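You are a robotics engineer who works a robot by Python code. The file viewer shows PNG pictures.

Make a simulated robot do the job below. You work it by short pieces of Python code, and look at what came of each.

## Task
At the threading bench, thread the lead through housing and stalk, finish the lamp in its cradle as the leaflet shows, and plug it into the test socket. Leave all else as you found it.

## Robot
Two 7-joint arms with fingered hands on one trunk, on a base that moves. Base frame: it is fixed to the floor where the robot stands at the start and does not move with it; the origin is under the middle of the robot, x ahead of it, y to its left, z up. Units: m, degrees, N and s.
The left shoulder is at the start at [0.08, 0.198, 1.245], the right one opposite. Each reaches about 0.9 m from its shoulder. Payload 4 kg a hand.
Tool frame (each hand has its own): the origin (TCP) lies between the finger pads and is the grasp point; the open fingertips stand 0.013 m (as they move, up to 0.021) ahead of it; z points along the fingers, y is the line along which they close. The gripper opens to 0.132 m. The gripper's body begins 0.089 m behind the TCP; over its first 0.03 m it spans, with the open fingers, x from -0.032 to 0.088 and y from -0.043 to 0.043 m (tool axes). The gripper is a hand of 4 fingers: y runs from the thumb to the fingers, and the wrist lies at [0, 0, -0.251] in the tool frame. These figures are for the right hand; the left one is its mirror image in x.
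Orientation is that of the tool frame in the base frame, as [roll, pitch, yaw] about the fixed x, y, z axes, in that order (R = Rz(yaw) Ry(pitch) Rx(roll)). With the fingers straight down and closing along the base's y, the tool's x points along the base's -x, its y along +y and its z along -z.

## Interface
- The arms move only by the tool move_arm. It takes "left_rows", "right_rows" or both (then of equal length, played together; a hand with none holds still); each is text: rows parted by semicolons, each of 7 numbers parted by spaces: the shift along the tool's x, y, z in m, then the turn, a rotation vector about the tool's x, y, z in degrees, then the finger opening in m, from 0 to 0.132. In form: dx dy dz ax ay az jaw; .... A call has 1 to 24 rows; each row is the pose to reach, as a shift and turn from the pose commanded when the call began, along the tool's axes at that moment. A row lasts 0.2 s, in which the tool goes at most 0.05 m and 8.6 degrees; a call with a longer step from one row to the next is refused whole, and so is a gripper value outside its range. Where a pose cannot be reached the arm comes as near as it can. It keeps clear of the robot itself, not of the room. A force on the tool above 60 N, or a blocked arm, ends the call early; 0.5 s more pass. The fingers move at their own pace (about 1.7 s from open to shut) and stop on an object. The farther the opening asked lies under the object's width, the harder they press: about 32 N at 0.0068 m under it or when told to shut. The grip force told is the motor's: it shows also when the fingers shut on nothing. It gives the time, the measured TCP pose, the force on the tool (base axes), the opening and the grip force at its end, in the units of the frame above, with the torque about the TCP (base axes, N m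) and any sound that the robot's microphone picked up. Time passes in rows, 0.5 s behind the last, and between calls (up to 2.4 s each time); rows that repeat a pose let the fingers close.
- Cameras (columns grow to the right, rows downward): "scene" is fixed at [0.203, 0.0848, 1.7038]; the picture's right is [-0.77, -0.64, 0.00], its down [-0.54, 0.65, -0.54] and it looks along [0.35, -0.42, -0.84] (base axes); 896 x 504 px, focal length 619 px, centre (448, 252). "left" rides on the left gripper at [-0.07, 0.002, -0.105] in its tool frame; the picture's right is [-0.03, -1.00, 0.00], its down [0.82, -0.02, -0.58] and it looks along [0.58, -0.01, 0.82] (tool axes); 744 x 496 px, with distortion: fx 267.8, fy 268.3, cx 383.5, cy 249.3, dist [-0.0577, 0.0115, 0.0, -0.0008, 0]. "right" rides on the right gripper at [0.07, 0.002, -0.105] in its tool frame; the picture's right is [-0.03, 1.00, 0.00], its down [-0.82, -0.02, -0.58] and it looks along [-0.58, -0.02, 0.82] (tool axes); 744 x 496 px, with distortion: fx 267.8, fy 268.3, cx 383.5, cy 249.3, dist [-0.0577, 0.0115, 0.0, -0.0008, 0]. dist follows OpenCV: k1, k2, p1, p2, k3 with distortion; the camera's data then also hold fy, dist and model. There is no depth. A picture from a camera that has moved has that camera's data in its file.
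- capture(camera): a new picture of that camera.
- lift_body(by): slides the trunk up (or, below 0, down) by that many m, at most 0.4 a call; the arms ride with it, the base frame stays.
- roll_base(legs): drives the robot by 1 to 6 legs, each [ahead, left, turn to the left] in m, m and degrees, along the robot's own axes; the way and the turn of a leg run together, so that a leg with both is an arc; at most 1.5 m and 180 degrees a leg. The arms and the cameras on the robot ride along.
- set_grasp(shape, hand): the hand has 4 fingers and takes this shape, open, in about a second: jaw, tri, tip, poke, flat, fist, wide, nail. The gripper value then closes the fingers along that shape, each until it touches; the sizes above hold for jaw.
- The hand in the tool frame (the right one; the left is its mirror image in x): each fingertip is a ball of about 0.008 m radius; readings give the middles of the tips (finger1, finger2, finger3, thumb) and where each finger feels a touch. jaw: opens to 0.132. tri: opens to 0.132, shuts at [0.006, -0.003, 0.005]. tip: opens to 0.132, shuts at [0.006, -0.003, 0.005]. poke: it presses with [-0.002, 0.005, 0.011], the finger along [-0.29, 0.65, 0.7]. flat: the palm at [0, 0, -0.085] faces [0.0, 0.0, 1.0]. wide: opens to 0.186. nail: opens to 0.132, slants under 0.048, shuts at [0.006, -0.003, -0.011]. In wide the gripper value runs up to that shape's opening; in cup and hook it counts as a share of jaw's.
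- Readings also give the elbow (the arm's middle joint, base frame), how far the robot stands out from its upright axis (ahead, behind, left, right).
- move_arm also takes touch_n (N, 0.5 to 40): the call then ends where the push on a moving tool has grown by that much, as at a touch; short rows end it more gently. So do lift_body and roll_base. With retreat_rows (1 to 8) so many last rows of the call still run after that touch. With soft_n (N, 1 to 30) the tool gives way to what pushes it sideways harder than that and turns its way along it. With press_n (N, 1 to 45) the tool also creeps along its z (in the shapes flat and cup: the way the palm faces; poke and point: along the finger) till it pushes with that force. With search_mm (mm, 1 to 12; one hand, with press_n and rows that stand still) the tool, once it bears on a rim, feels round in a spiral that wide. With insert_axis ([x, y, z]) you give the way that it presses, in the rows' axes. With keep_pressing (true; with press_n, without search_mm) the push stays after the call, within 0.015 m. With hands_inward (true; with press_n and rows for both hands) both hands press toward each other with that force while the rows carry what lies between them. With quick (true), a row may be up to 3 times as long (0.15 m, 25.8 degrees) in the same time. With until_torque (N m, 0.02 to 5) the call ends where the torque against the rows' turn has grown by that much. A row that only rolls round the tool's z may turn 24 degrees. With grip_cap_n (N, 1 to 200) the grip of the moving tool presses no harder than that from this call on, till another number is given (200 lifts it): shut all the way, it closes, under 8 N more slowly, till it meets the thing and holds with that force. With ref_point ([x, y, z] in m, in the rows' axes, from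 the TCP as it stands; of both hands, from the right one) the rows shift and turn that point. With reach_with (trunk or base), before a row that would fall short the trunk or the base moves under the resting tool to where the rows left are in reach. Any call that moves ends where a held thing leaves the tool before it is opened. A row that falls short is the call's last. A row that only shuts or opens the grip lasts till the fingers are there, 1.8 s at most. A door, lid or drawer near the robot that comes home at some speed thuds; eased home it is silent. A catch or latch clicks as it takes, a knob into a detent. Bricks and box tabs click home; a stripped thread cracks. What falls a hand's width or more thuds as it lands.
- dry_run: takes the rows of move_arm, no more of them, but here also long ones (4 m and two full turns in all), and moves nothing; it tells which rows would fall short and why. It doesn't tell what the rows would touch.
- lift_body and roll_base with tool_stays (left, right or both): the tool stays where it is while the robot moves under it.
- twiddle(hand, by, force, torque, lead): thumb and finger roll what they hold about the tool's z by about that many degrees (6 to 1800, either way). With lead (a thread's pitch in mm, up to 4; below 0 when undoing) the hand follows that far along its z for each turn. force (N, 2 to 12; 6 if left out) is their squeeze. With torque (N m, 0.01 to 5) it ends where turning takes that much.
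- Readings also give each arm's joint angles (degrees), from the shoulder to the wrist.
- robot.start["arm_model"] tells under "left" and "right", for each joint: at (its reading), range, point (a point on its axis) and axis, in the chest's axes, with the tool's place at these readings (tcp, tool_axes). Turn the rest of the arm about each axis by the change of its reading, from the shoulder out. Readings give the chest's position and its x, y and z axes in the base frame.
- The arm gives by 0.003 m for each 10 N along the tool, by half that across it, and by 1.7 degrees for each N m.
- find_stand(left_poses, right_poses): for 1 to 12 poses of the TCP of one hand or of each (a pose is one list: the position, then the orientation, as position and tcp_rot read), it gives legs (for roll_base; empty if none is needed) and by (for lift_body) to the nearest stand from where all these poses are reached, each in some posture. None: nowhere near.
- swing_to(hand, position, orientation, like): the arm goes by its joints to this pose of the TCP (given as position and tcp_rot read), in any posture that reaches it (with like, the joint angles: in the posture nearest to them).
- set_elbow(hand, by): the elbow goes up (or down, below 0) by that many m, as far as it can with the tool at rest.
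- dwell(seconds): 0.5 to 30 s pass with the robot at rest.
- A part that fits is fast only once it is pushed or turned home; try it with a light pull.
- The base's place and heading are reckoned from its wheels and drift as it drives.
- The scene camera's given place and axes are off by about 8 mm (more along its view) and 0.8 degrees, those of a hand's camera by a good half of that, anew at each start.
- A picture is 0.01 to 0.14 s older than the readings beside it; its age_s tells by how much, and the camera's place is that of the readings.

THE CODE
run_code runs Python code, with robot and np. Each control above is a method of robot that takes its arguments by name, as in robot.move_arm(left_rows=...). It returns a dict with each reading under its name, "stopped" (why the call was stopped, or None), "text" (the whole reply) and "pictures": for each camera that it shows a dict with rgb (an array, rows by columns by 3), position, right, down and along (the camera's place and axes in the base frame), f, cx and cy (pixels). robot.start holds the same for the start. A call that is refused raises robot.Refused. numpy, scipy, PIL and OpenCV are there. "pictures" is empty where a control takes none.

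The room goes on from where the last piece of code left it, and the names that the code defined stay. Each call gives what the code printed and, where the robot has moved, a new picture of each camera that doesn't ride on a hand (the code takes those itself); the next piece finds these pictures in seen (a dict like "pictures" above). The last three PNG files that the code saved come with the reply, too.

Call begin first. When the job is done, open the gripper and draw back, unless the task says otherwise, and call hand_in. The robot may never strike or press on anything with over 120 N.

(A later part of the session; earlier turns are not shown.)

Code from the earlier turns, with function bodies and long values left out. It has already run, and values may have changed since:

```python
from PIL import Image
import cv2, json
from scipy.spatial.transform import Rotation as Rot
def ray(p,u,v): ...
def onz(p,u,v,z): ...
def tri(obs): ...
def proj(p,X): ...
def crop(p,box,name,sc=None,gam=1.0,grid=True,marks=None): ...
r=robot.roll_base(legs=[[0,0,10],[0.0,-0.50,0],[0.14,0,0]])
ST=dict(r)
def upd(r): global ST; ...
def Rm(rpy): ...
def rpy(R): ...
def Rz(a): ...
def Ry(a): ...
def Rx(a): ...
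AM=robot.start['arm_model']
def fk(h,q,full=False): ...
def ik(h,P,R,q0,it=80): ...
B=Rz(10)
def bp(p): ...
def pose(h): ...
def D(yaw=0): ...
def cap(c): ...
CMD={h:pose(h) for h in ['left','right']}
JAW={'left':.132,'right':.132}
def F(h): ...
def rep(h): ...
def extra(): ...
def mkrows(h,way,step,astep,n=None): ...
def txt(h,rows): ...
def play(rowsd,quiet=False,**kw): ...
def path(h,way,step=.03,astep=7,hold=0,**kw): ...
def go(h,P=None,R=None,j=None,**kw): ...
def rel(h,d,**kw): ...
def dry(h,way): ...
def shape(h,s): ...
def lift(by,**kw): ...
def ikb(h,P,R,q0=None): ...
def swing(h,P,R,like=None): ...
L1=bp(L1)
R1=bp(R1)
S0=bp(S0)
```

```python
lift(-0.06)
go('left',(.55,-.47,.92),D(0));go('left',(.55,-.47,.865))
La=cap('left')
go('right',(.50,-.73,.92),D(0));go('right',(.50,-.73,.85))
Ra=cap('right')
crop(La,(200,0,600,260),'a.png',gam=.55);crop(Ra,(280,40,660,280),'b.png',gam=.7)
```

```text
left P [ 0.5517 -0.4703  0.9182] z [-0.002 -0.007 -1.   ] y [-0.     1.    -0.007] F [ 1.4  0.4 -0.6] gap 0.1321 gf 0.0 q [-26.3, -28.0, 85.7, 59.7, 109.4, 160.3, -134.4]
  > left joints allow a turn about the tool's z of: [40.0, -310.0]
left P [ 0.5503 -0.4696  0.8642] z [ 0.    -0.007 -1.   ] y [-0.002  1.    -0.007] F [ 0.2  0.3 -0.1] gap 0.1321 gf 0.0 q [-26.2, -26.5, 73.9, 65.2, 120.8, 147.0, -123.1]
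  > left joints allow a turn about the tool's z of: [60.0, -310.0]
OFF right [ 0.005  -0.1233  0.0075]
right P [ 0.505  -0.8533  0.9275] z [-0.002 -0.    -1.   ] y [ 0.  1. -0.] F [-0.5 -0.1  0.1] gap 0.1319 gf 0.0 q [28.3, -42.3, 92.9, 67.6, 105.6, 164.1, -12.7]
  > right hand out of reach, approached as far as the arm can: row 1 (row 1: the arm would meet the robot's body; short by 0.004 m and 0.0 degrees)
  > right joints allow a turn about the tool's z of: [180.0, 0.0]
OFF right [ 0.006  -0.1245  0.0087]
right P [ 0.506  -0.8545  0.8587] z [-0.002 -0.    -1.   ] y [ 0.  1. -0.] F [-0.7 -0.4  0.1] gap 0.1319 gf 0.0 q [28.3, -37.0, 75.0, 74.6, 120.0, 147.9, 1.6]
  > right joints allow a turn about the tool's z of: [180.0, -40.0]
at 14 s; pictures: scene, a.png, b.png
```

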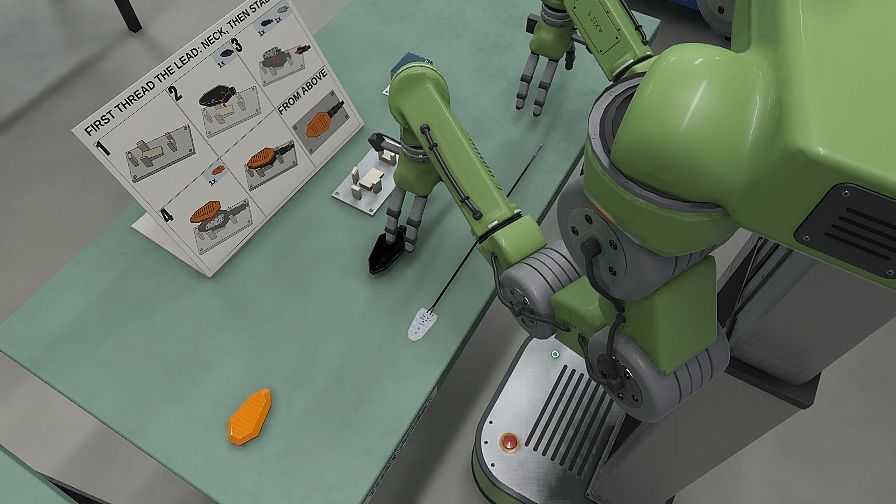

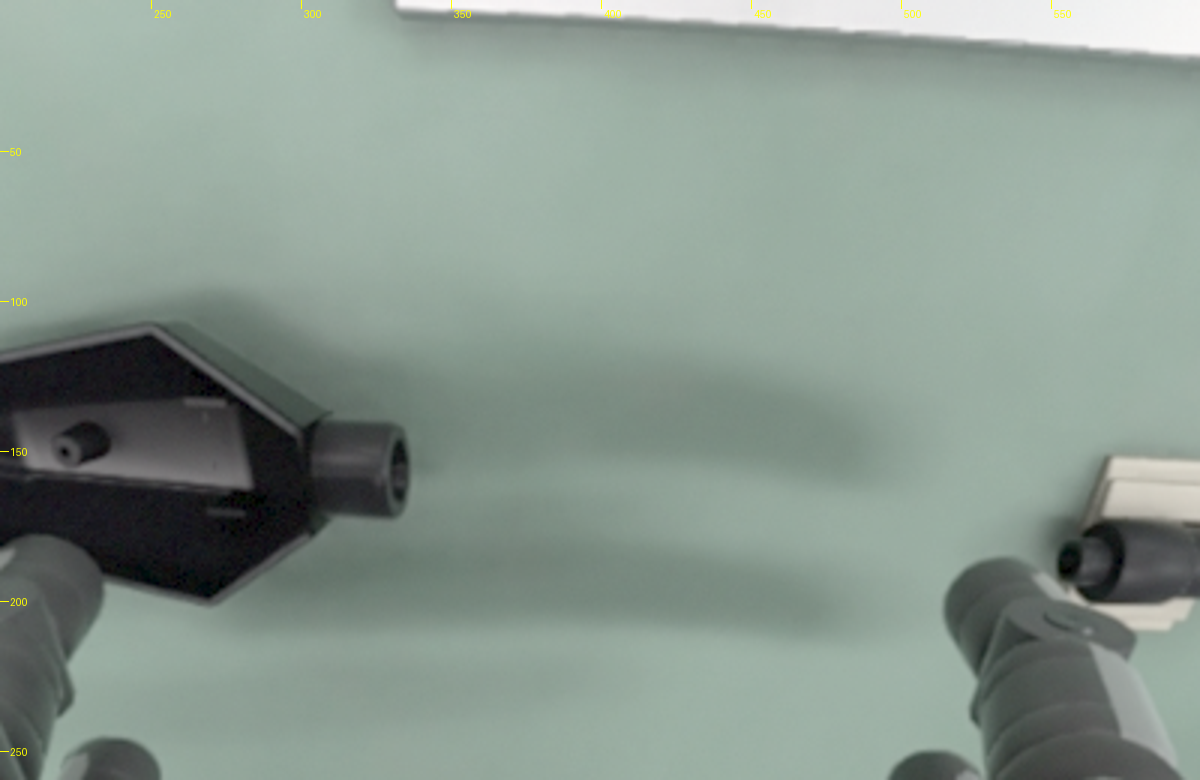

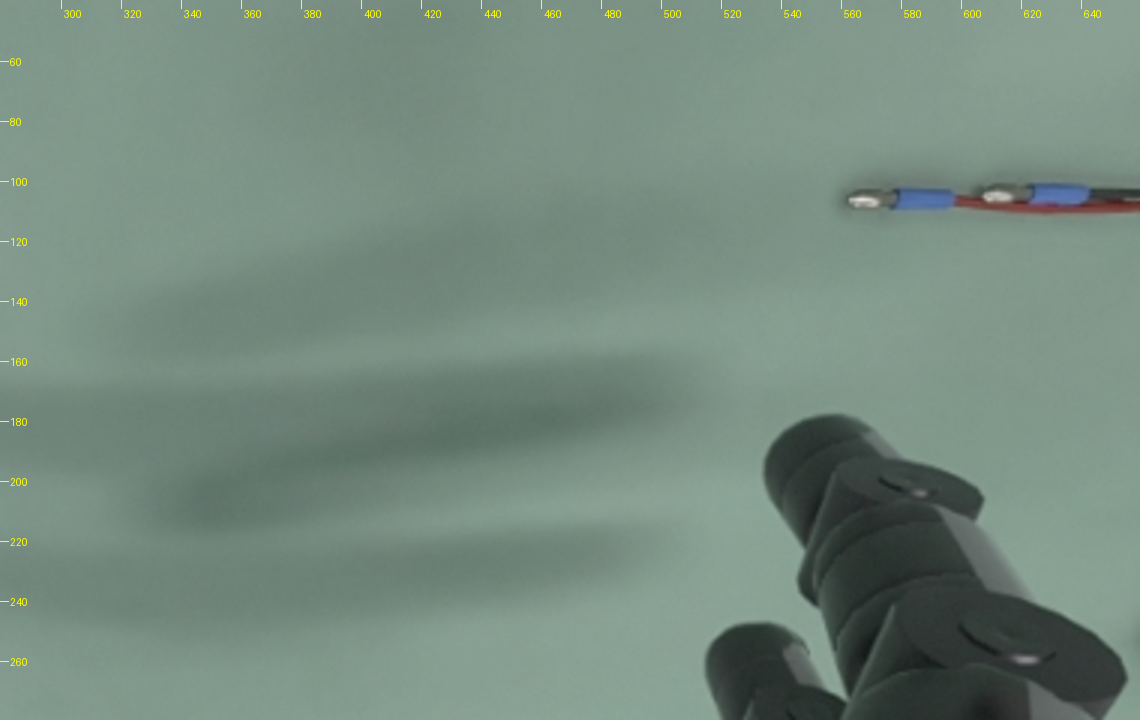

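```python
def play(rowsd,quiet=False,**kw):
    n=len(next(iter(rowsd.values())))
    for i in range(0,n,24):
        a={h+'_rows':txt(h,rw[i:i+24]) for h,rw in rowsd.items()}
        r=upd(robot.move_arm(**a,**kw));off=False
        for h,rw in rowsd.items():
            e=rw[i:i+24][-1];JAW[h]=e[2]
            if r['stopped'] or 'press_n' in kw or 'soft_n' in kw: CMD[h]=pose(h)
            else: CMD[h]=(e[0],e[1])
            if 'out of reach' in r['text'] and h+' hand out of reach' in r['text']:
                print('SHORT',h,pose(h)[0]-CMD[h][0]);CMD[h]=pose(h);off=True
            elif np.linalg.norm(pose(h)[0]-CMD[h][0])>0.005: print('OFF',h,pose(h)[0]-CMD[h][0])
        if r['stopped']: print('STOPPED',r['stopped']);break
        if off: extra(); raise RuntimeError('fell short')
    if not quiet:
        for h in rowsd: rep(h)
        extra()
    return r
CMD['right']=pose('right')
print(ST['chest position'],ST['trunk travel left (down, up)'])
lift(0.13,tool_stays='both');rep('left');rep('right');extra()
print(ST['chest position'],ST['trunk travel left (down, up)'])
go('left',(.55,-.40,.865))
Lb=cap('left')
crop(Lb,(240,40,520,240),'a.png',gam=.5)
dry('right',[((.50,-.73,.86),D(0),None)])
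```

```text
[0.2253, -0.4714, 1.2698] [-0.68, 0.16]
left P [ 0.5502 -0.468   0.8627] z [-0.    -0.007 -1.   ] y [ 0.     1.    -0.007] F [0.2 1.1 0.3] gap 0.1321 gf 0.0 q [-26.2, -27.5, 73.7, 62.8, 126.4, 139.8, -117.6]
right P [ 0.5055 -0.8538  0.8571] z [-0.002 -0.    -1.   ] y [ 0.  1. -0.] F [ 0.4  1.  -0.4] gap 0.1319 gf 0.0 q [28.3, -37.1, 73.0, 73.9, 124.7, 141.9, 6.3]
  > right hand out of reach, approached as far as the arm can: row 1
[0.2244, -0.4706, 1.2876] [-0.698, 0.142]
left P [ 0.5496 -0.3971  0.8635] z [ 0.002 -0.007 -1.   ] y [-0.002  1.    -0.007] F [0.1 0.5 0.2] gap 0.1321 gf 0.1 q [-15.4, -35.3, 77.5, 66.5, 127.2, 139.0, -127.7]
  > left joints allow a turn about the tool's z of: [50.0, -320.0]
every row is in reach
right fingertips at the last pose, as now bent (base frame): [[0.588, -0.562, 0.853], [0.624, -0.556, 0.853], [0.649, -0.702, 0.853], [0.614, -0.708, 0.853]]
at 17 s; pictures: scene, a.png
```

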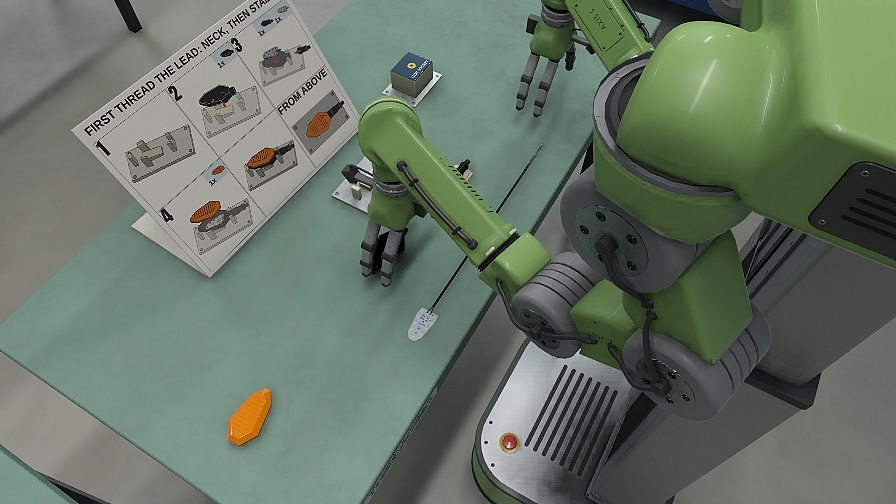

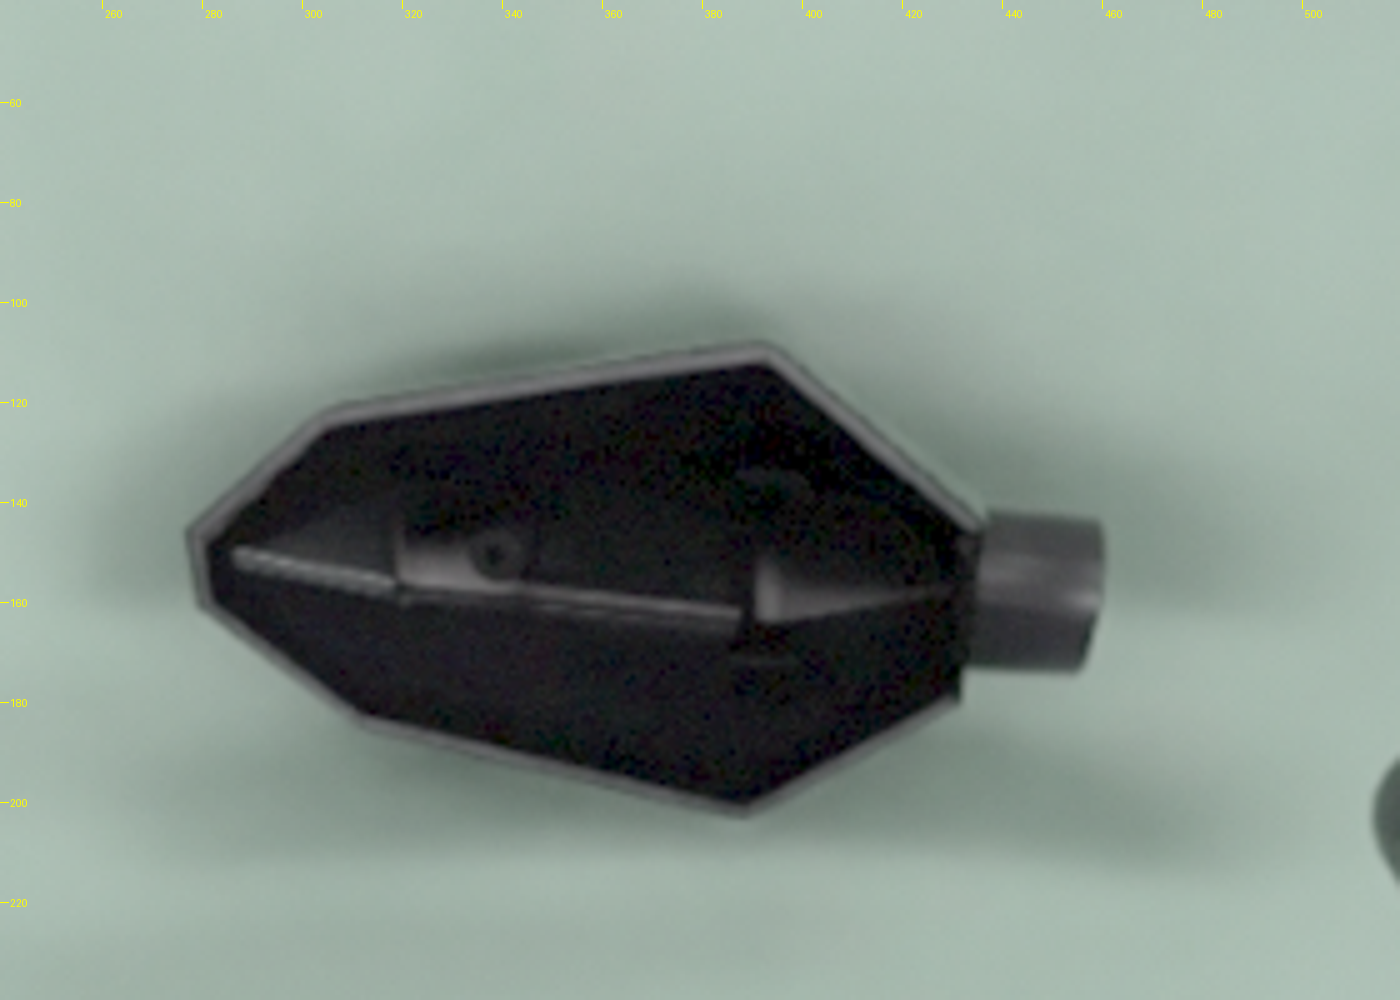

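```python
go('right',(.52,-.80,.90),D(0))
go('left',(.55,-.38,.90))
lift(0.08)
go('right',(.56,-.72,.90),D(90))
go('left',(.58,-.34,.90),D(90))
print(ST['chest position'])
go('left',(.58,-.33,.85),D(90))
go('right',(.56,-.70,.85),D(90))
Lc=cap('left');Rc=cap('right')
crop(Lc,(260,140,500,380),'a.png',gam=.45);crop(Rc,(260,140,500,380),'b.png',gam=.55)
```

```text
right P [ 0.52   -0.7998  0.8959] z [-0.002 -0.002 -1.   ] y [-0.     1.    -0.002] F [-0.2 -0.3  0.5] gap 0.1319 gf 0.0 q [18.3, -41.6, 81.7, 74.0, 116.7, 151.7, 8.5]
  > right joints allow a turn about the tool's z of: [170.0, 0.0]
left P [ 0.5498 -0.3771  0.898 ] z [ 0.002 -0.007 -1.   ] y [ 0.     1.    -0.007] F [-0.9 -0.6 -0.3] gap 0.1321 gf 0.1 q [-12.3, -39.4, 86.5, 64.6, 122.3, 145.3, -135.6]
  > left joints allow a turn about the tool's z of: [40.0, -320.0]
right P [ 0.5595 -0.7192  0.9008] z [-0.002 -0.002 -1.   ] y [-1.     0.002  0.002] F [-0.5 -0.1 -0.3] gap 0.1319 gf 0.0 q [3.1, -35.8, 74.8, 63.7, 133.7, 128.7, -49.3]
  > right joints allow a turn about the tool's z of: [250.0, -130.0]
left P [ 0.5808 -0.3396  0.9011] z [-0.003  0.002 -1.   ] y [-1.    -0.002  0.003] F [0.1 0.5 0.5] gap 0.1321 gf 0.0 q [-5.8, -20.1, 52.9, 76.3, 125.5, 140.6, -48.6]
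  > left joints allow a turn about the tool's z of: [140.0, -240.0]
[0.2256, -0.4704, 1.365]
left P [ 0.5815 -0.3298  0.8512] z [-0.005  0.002 -1.   ] y [-1.    -0.     0.005] F [-0.   0.3  0.4] gap 0.1321 gf 0.0 q [-4.2, -16.9, 43.1, 76.5, 133.5, 129.1, -42.3]
  > left joints allow a turn about the tool's z of: [140.0, -220.0]
right P [ 0.5608 -0.6991  0.8514] z [-0.002  0.    -1.   ] y [-1.     0.003  0.002] F [-0.4 -0.3  0.1] gap 0.1319 gf 0.1 q [-0.1, -31.8, 65.1, 63.5, 139.2, 119.6, -40.3]
  > right joints allow a turn about the tool's z of: [220.0, -140.0]
at 29 s; pictures: scene, a.png, b.png
```

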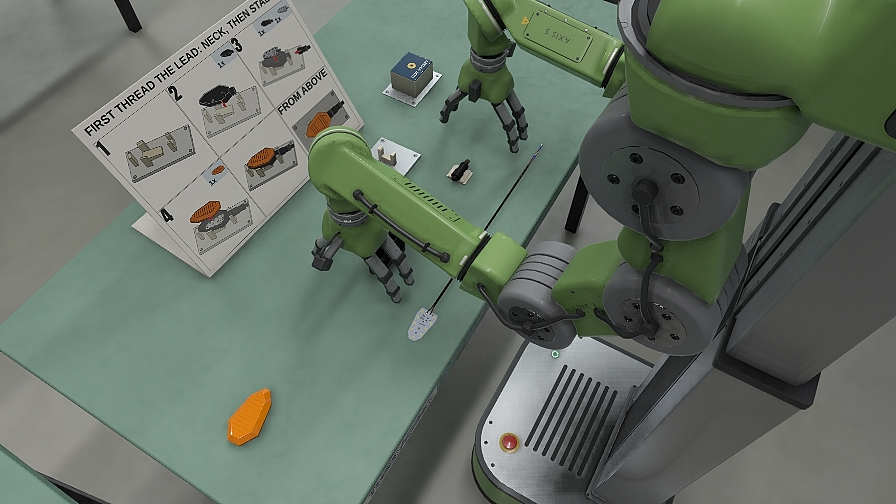

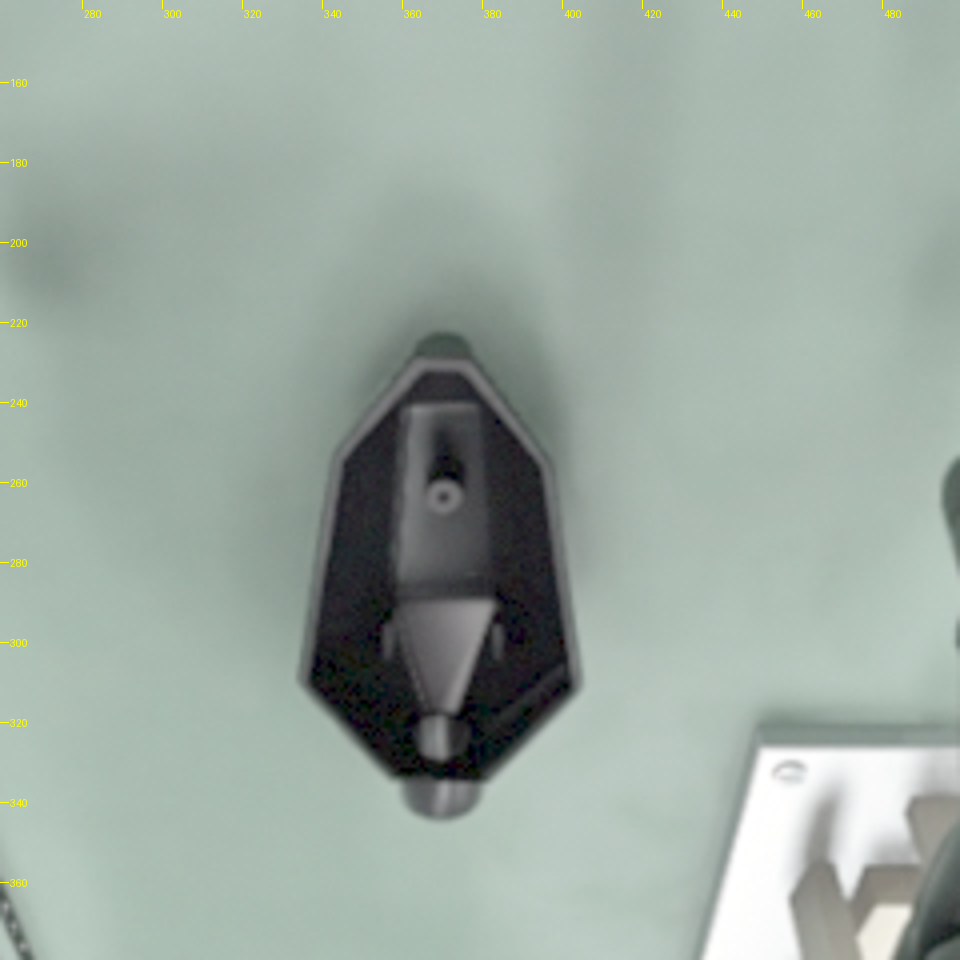

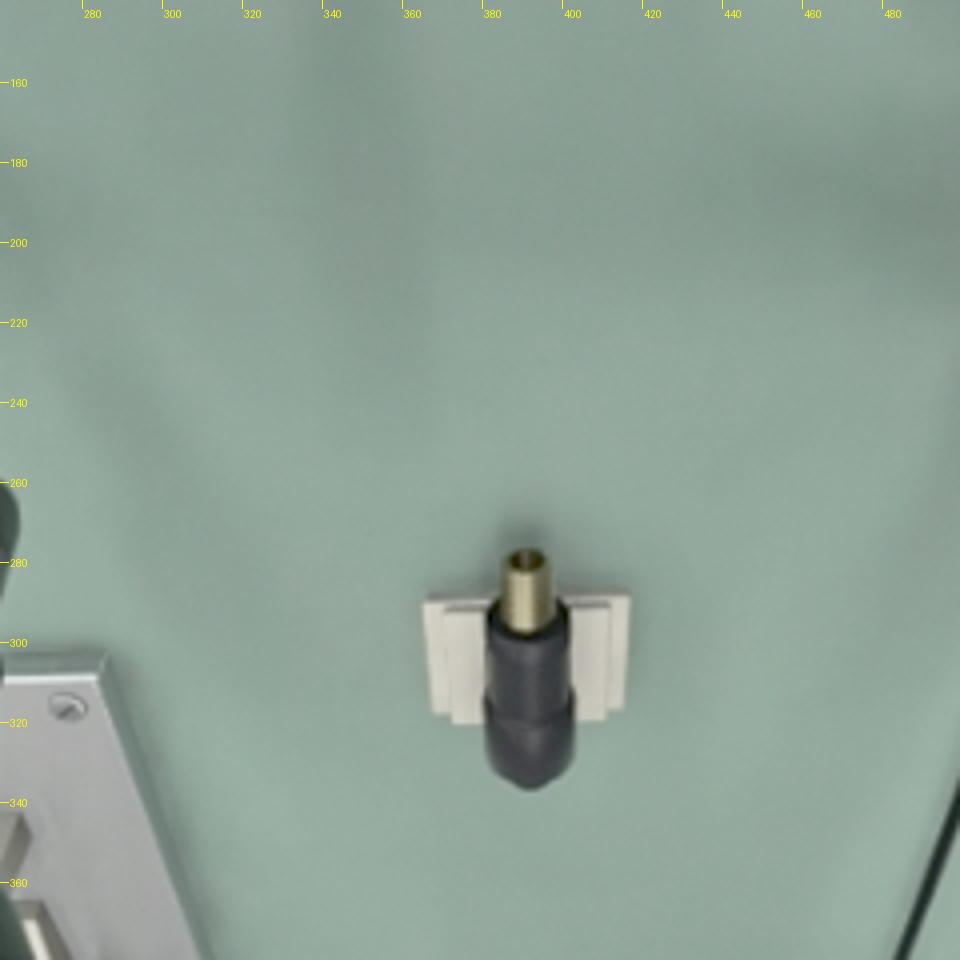

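```python
go('right',(.56,-.80,.95),D(90),quiet=True)
go('left',(.58,-.33,.95),D(90),quiet=True)
dry('left',[((.70,-.38,.97),Ry(-50)@D(90),None),((.72,-.42,.97),Ry(-75)@D(0),None)])
go('left',(.70,-.38,.97),Ry(-50)@D(90))
CL=[cap('left')]
crop(CL[-1],(0,0,744,496),'a.png',sc=2)
```

```text
every row is in reach
left fingertips at the last pose, as now bent (base frame): [[0.779, -0.216, 0.986], [0.77, -0.217, 0.952], [0.795, -0.363, 0.951], [0.805, -0.361, 0.986]]
left P [ 0.7002 -0.3818  0.9701] z [ 0.763  0.004 -0.647] y [-0.647  0.002 -0.763] F [-1.3  0.6  0.1] gap 0.1321 gf 0.1 q [-15.0, -19.6, 28.0, 103.6, 146.0, 75.2, -5.5]
  > left joints allow a turn about the tool's z of: [170.0, -180.0]
at 34 s; pictures: scene, a.png
```

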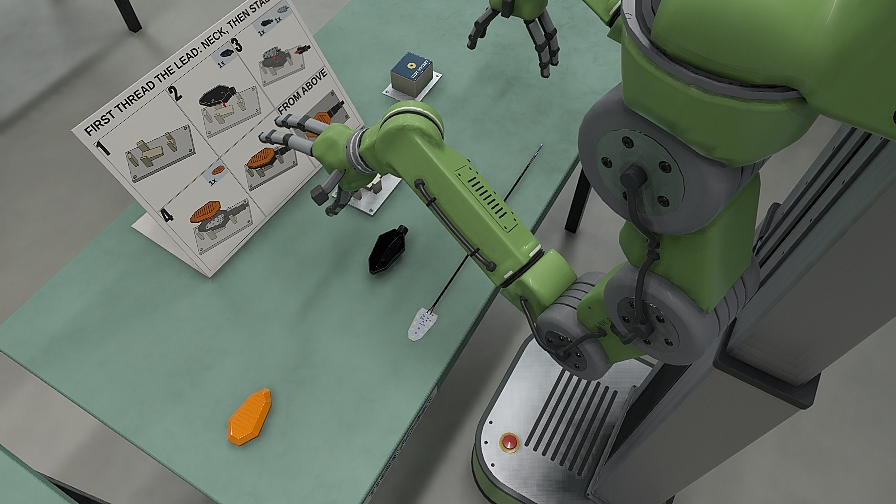

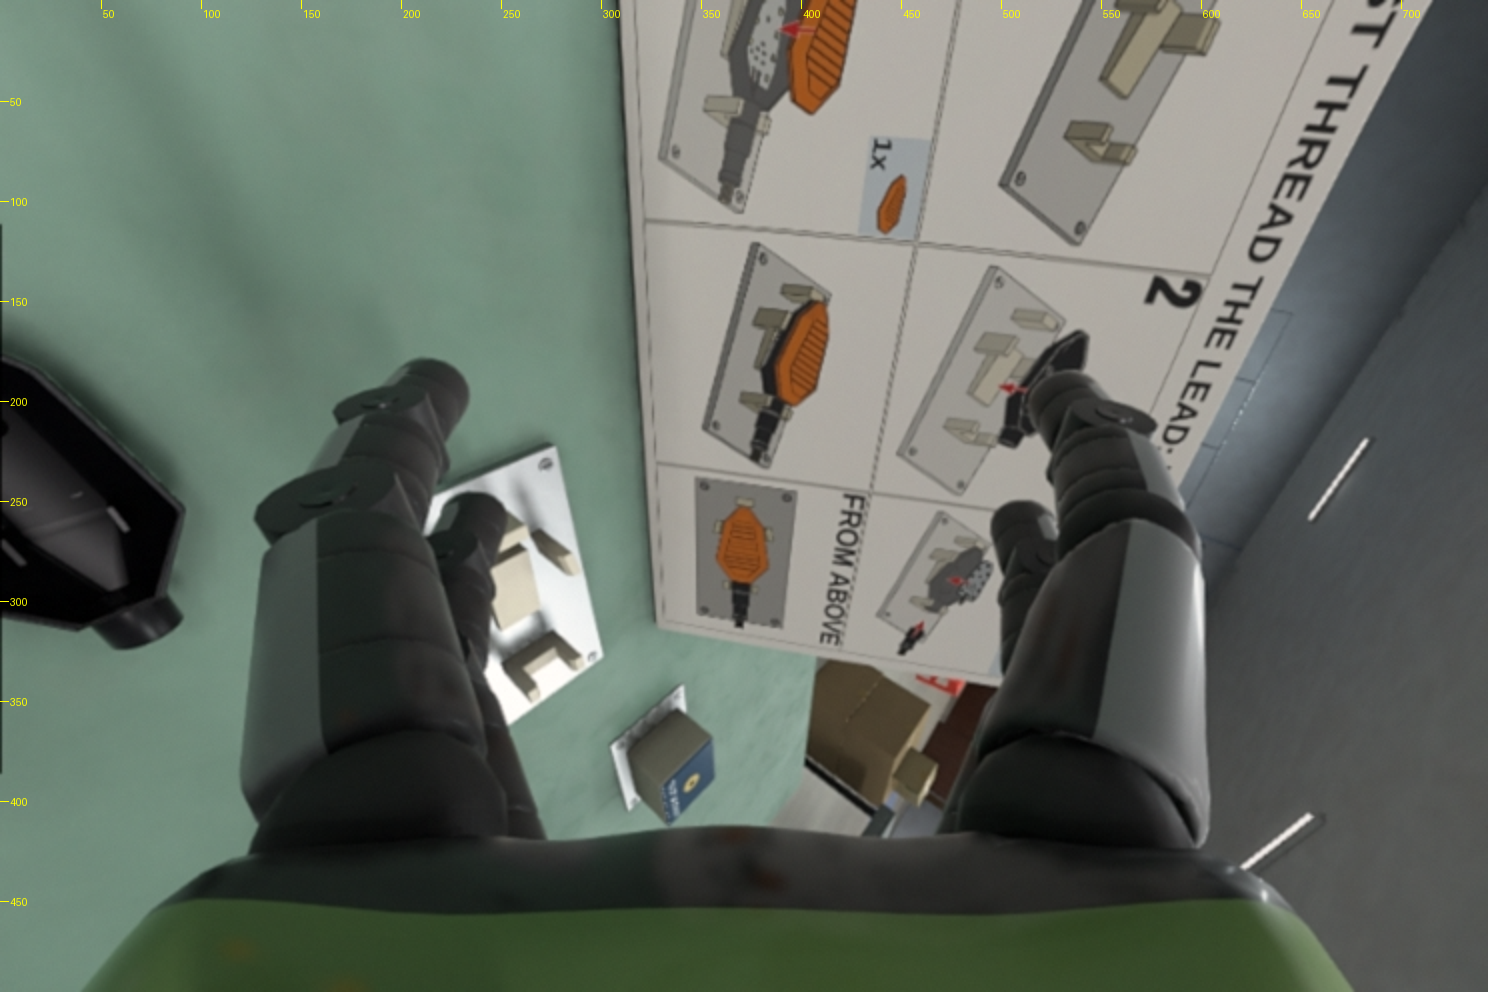

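```python
print(tri([(CL[0],328,312),(S0,364,124)]),tri([(CL[0],604,137),(S0,165,91)]),tri([(CL[0],458,121),(S0,218,161)]))
go('left',(.70,-.50,.97),Ry(-55)@D(70),quiet=True);CL.append(cap('left'))
go('left',(.72,-.53,.98),Ry(-65)@D(0),quiet=True);CL.append(cap('left'))
go('left',(.72,-.42,.98),Ry(-75)@D(10),quiet=True);CL.append(cap('left'))
rep('left')
crop(CL[-2],(100,0,650,330),'a.png',sc=3);crop(CL[-1],(0,0,744,496),'b.png',sc=2)
```

```text
(array([ 0.8024, -0.6496,  0.7836]), [0.0089, 0.0089]) (array([ 0.9586, -0.3641,  1.031 ]), [0.0045, 0.0045]) (array([ 0.8987, -0.3613,  0.9048]), [0.0039, 0.0039])
left P [ 0.7202 -0.4208  0.9805] z [ 0.966  0.001 -0.257] y [-0.046  0.985 -0.169] F [ 1.  -0.5 -0.1] gap 0.1321 gf 0.1 q [-24.3, -22.5, 24.0, 95.1, 122.4, 37.4, -39.7]
at 39 s; pictures: scene, a.png, b.png
```

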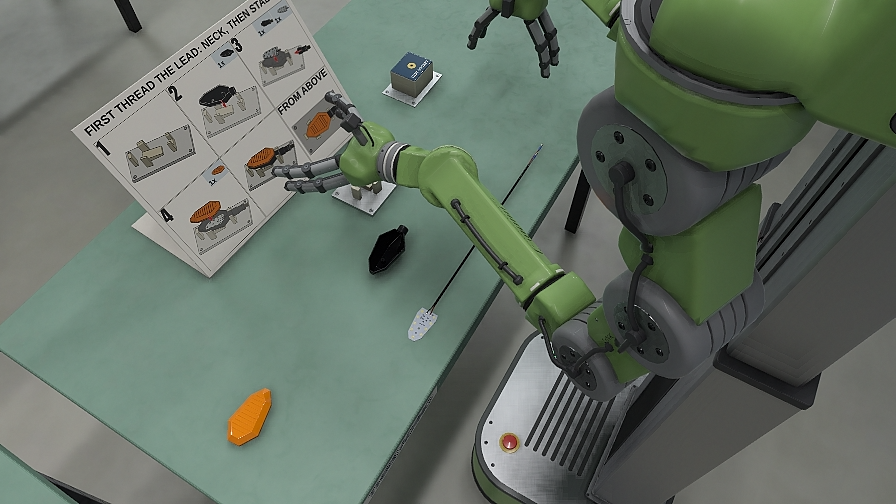

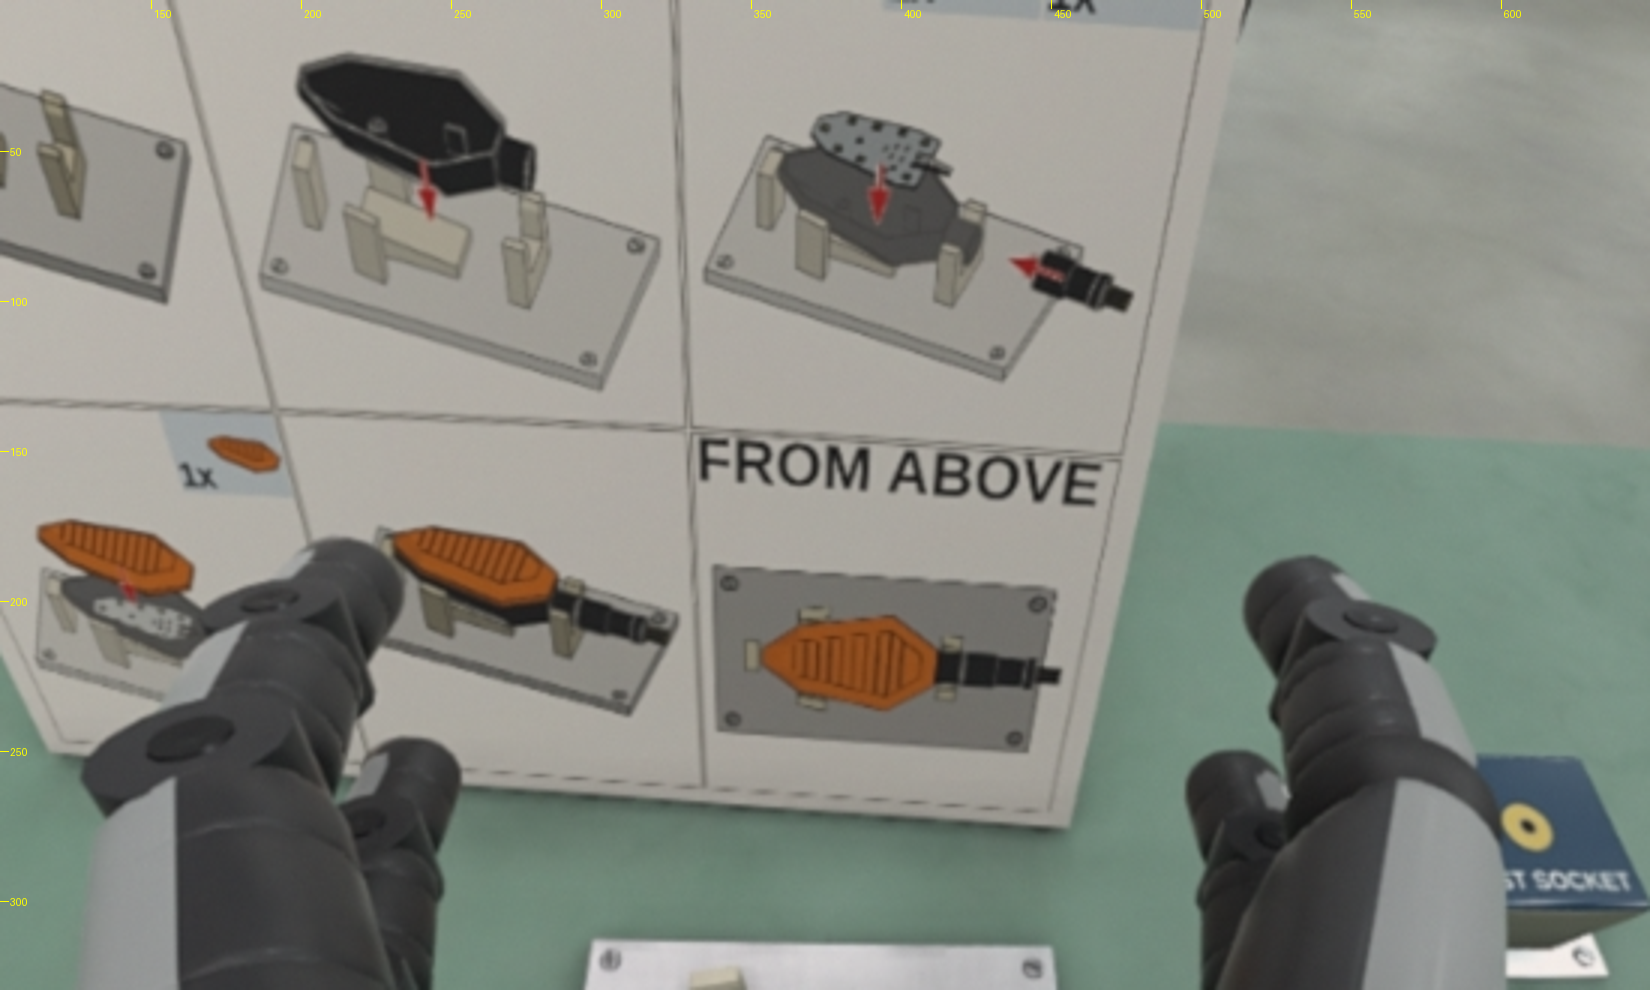

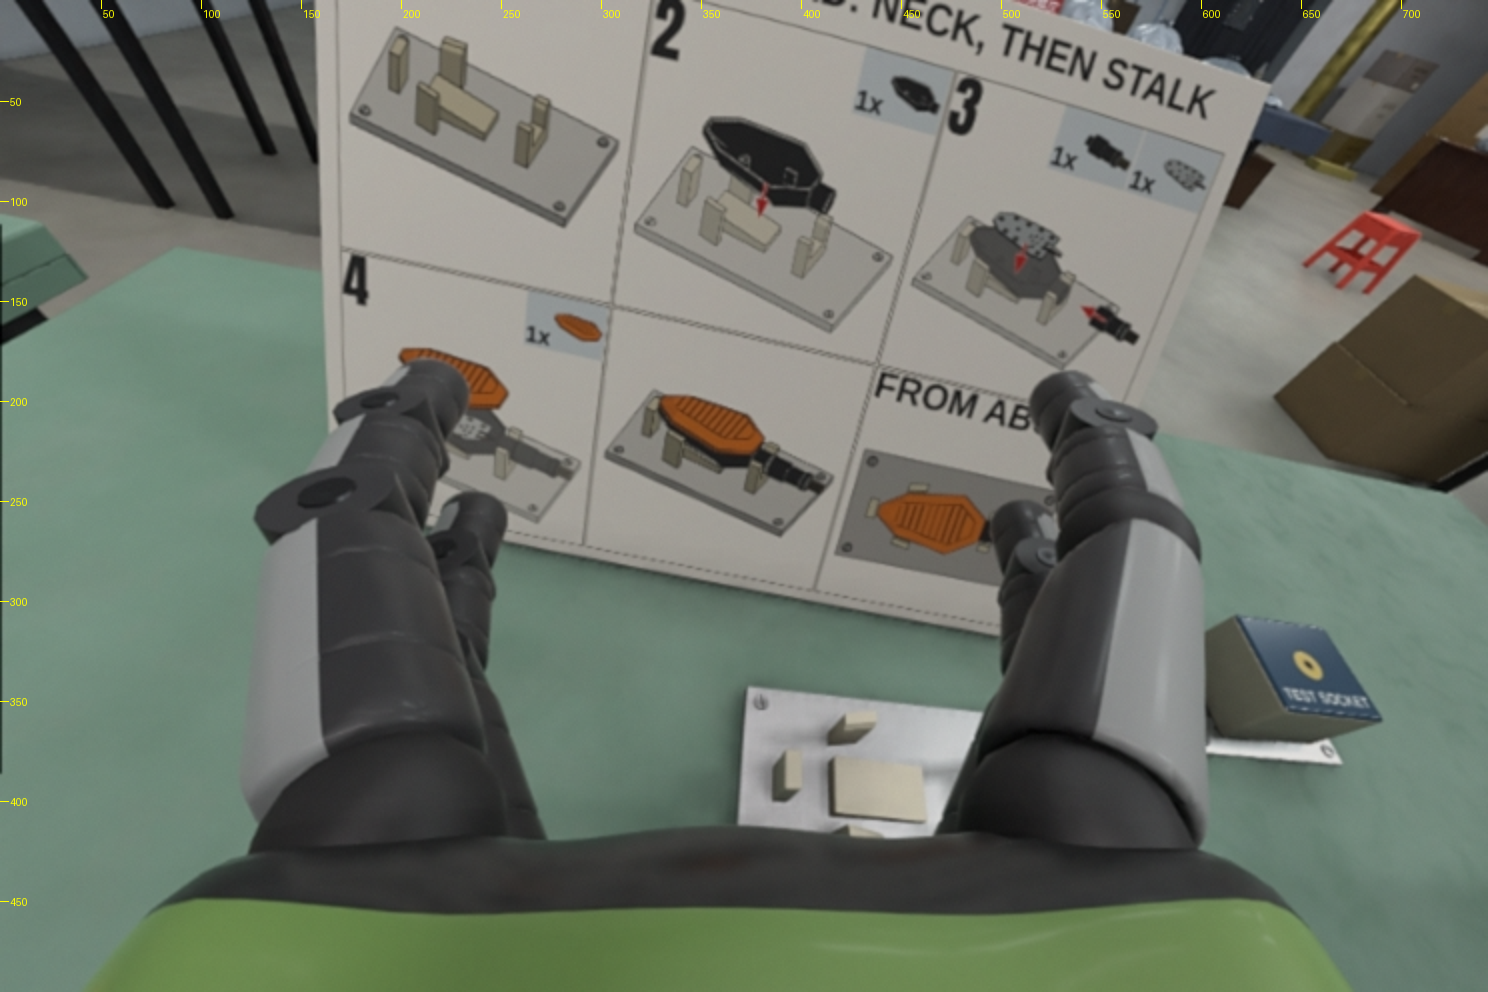

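```python
for P,R in [((.70,-.36,1.02),Ry(-70)@D(-40)),((.66,-.40,1.00),Ry(-60)@D(30)),((.70,-.45,1.02),Ry(-40)@D(110)),((.72,-.43,1.02),Ry(-25)@D(170))]:
    try:
        go('left',P,R,quiet=True);CL.append(cap('left'))
    except RuntimeError as e: print(e)
rep('left')
go('left',(.58,-.25,1.0),D(90))
def montage(ps,name,cols=3):
    rows=(len(ps)+cols-1)//cols
    im=Image.new('RGB',(744*cols*2//3,496*rows*2//3))
    for i,p in enumerate(ps): im.paste(Image.fromarray(p['rgb']).resize((496,330)),(496*(i%cols),330*(i//cols)))
    im.save(name)
montage(CL,'a.png')
CR=[]
for P,R in [((.70,-.55,.98),Ry(-45)@D(90)),((.70,-.50,1.0),Ry(-55)@D(120)),((.72,-.50,.98),Ry(-70)@D(175)),((.68,-.52,1.02),Ry(-40)@D(60)),((.72,-.48,1.02),Ry(-25)@D(10)),((.68,-.48,1.02),Ry(-30)@D(-30)),((.70,-.45,1.0),Ry(-45)@D(-70))]:
    try:
        go('right',P,R,quiet=True);CR.append(cap('right'))
    except RuntimeError as e: print(e)
rep('right')
montage(CR,'b.png')
```

```text
left P [ 0.7215 -0.4327  1.0204] z [ 0.422  0.004 -0.907] y [-0.157 -0.985 -0.078] F [-0.6  0.3  0.2] gap 0.1321 gf 0.2 q [-18.0, 1.6, 41.5, 82.4, 127.2, 126.7, 49.8]
left P [ 0.5799 -0.2525  1.    ] z [-0.003 -0.002 -1.   ] y [-1.    -0.005  0.003] F [ 0.4 -0.5 -0.3] gap 0.1321 gf 0.0 q [8.2, -31.7, 87.9, 57.7, 117.3, 151.2, -70.8]
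  > left joints allow a turn about the tool's z of: [100.0, -250.0]
right P [ 0.6999 -0.4487  1.001 ] z [ 0.711 -0.002 -0.704] y [0.662 0.341 0.668] F [0.5 0.2 0.2] gap 0.1319 gf 0.2 q [-39.7, -1.4, 28.3, 90.5, 123.3, 96.5, 166.0]
at 68 s; pictures: scene, a.png, b.png
```

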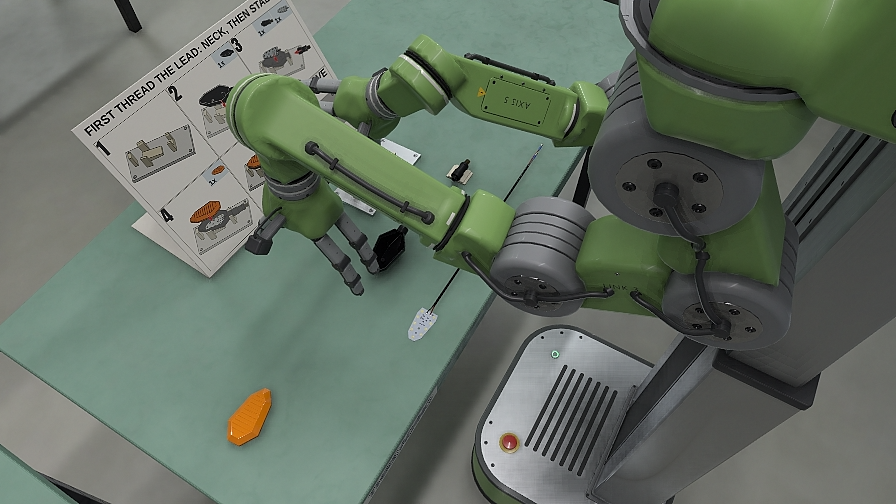

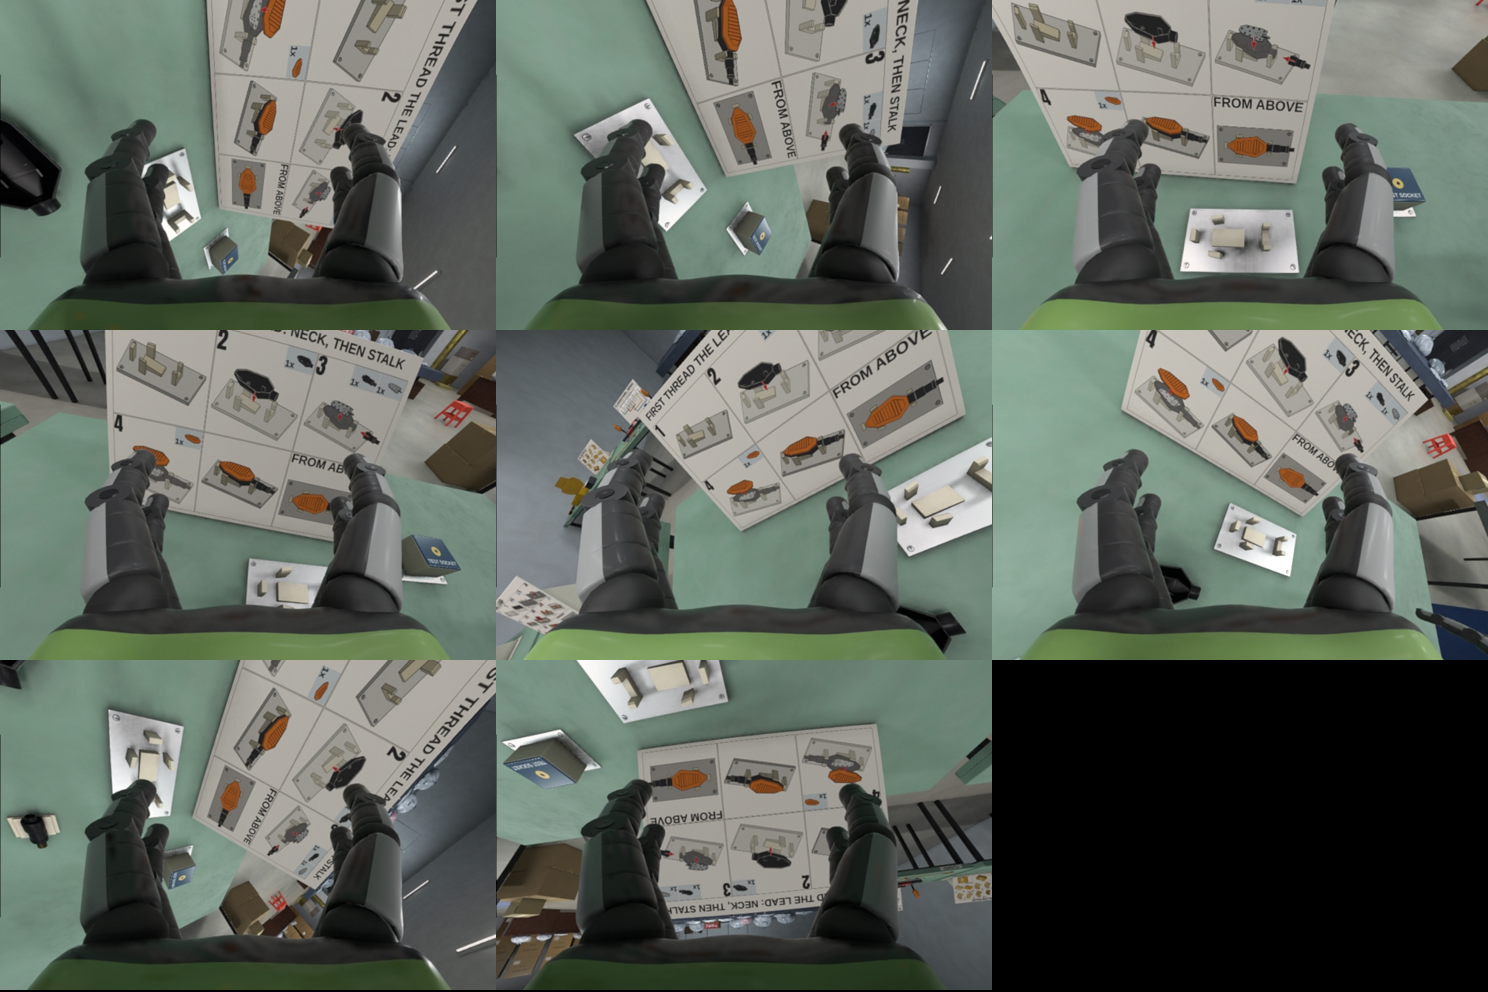

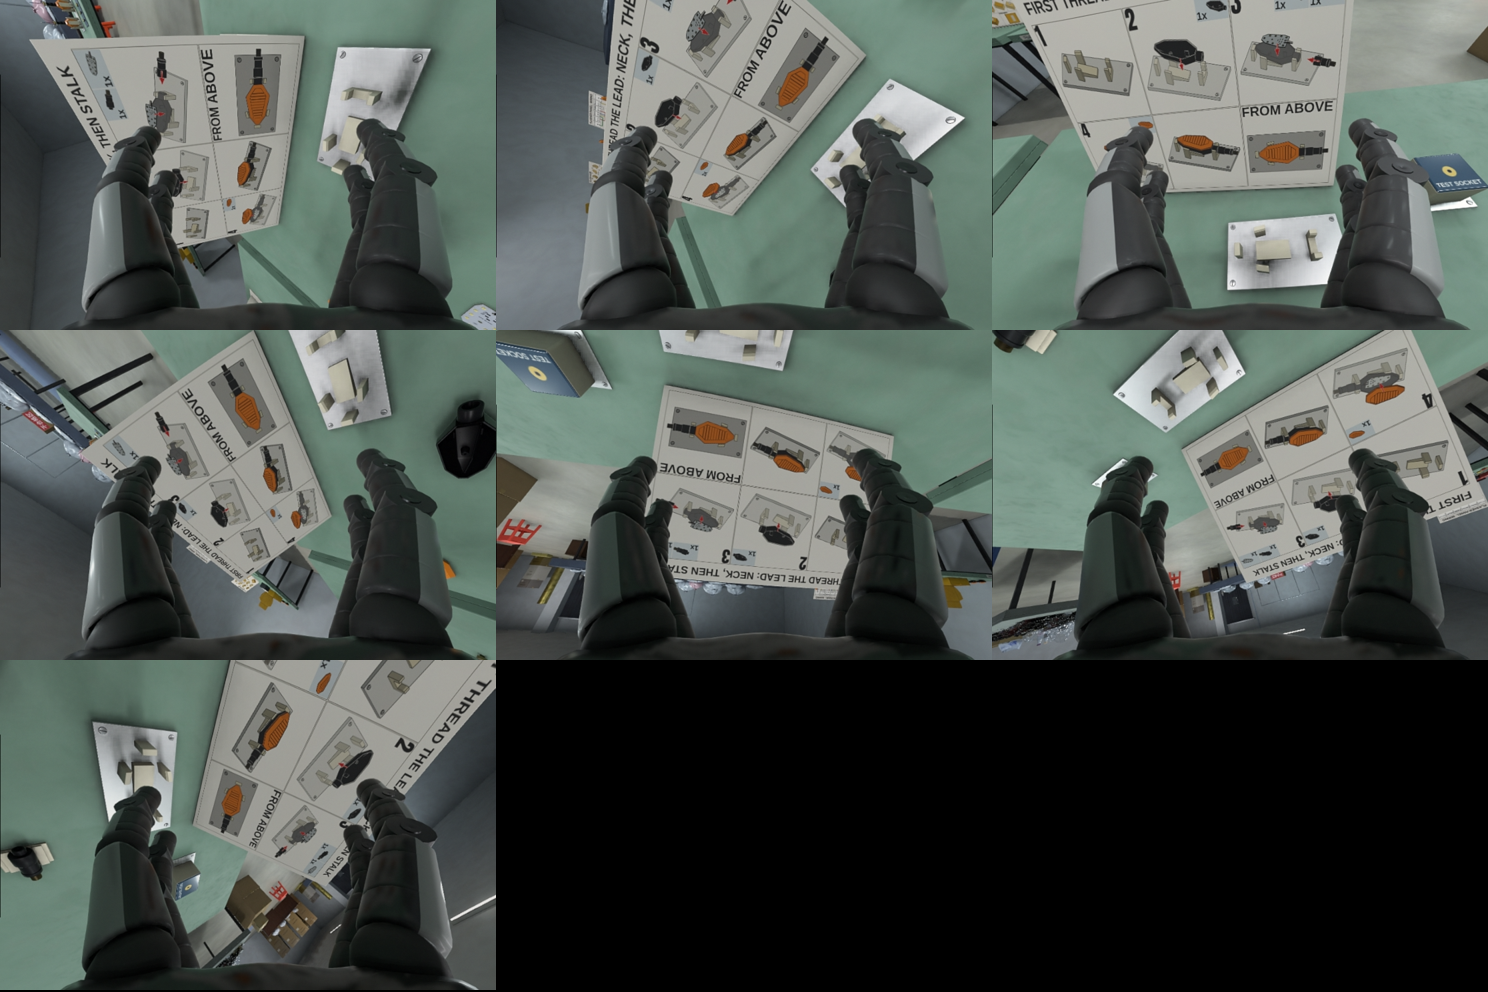

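```python
go('right',(.62,-.60,1.0),Ry(-10)@D(0),quiet=True)
go('right',(.56,-.78,.97),D(90))
A1=tri([(CL[0],328,312),(CL[2],456,275)]);A2=tri([(CL[0],458,121),(CL[2],191.5,136),(CL[3],305,152)]);A3=tri([(CL[0],435,246),(CL[2],329,142.5),(CL[3],438,182)])
print(A1,A2,A3)
e1=A3[0]-A2[0];e1/=np.linalg.norm(e1);n=np.cross(e1,A1[0]-A3[0]);n/=np.linalg.norm(n);e2=np.cross(n,e1);O=A2[0]
def projv(p,X):
    d=X-p['position'];z=d@p['along'];x=d@p['right']/z;y=d@p['down']/z
    if 'dist' in p:
        k1,k2,p1,p2,k3=p['dist'];r2=x*x+y*y;g=1+k1*r2+k2*r2*r2
        x,y=x*g+2*p1*x*y+p2*(r2+2*x*x),y*g+p1*(r2+2*y*y)+2*p2*x*y
        return np.stack([p['f']*x+p['cx'],p['fy']*y+p['cy']],-1)
    return np.stack([p['f']*x+p['cx'],p['f']*y+p['cy']],-1)
def ortho(p,O,e1,e2,a,b,res):
    aa,bb=np.meshgrid(np.arange(a[0],a[1],res),np.arange(b[0],b[1],res))
    X=O+aa[...,None]*e1+bb[...,None]*e2
    uv=projv(p,X).astype(np.float32)
    return cv2.remap(p['rgb'],uv[...,0],uv[...,1],cv2.INTER_CUBIC),uv
ALL=CL+CR
orts=[ortho(p,O,e1,e2,(-.15,.29),(-.17,.14),.0006) for p in ALL]
im=Image.new('RGB',(1470,1036))
for i,(o,_) in enumerate(orts): im.paste(Image.fromarray(o).resize((367,259)),(367*(i%4),259*(i//4)))
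im.save('a.png')
```

```text
right P [ 0.56   -0.7792  0.9707] z [-0.     0.007 -1.   ] y [-1.    -0.002 -0.   ] F [-0.3 -0.2  0. ] gap 0.1319 gf 0.2 q [13.4, -37.1, 86.7, 59.6, 126.1, 140.4, -67.6]
  > right joints allow a turn about the tool's z of: [260.0, -30.0]
(array([ 0.7823, -0.6207,  0.8019]), [0.0027, 0.0027]) (array([ 0.8651, -0.3499,  0.9228]), [0.0045, 0.0023, 0.0033]) (array([ 0.8573, -0.4817,  0.9233]), [0.0047, 0.0018, 0.0037])
at 75 s; pictures: scene, a.png
```

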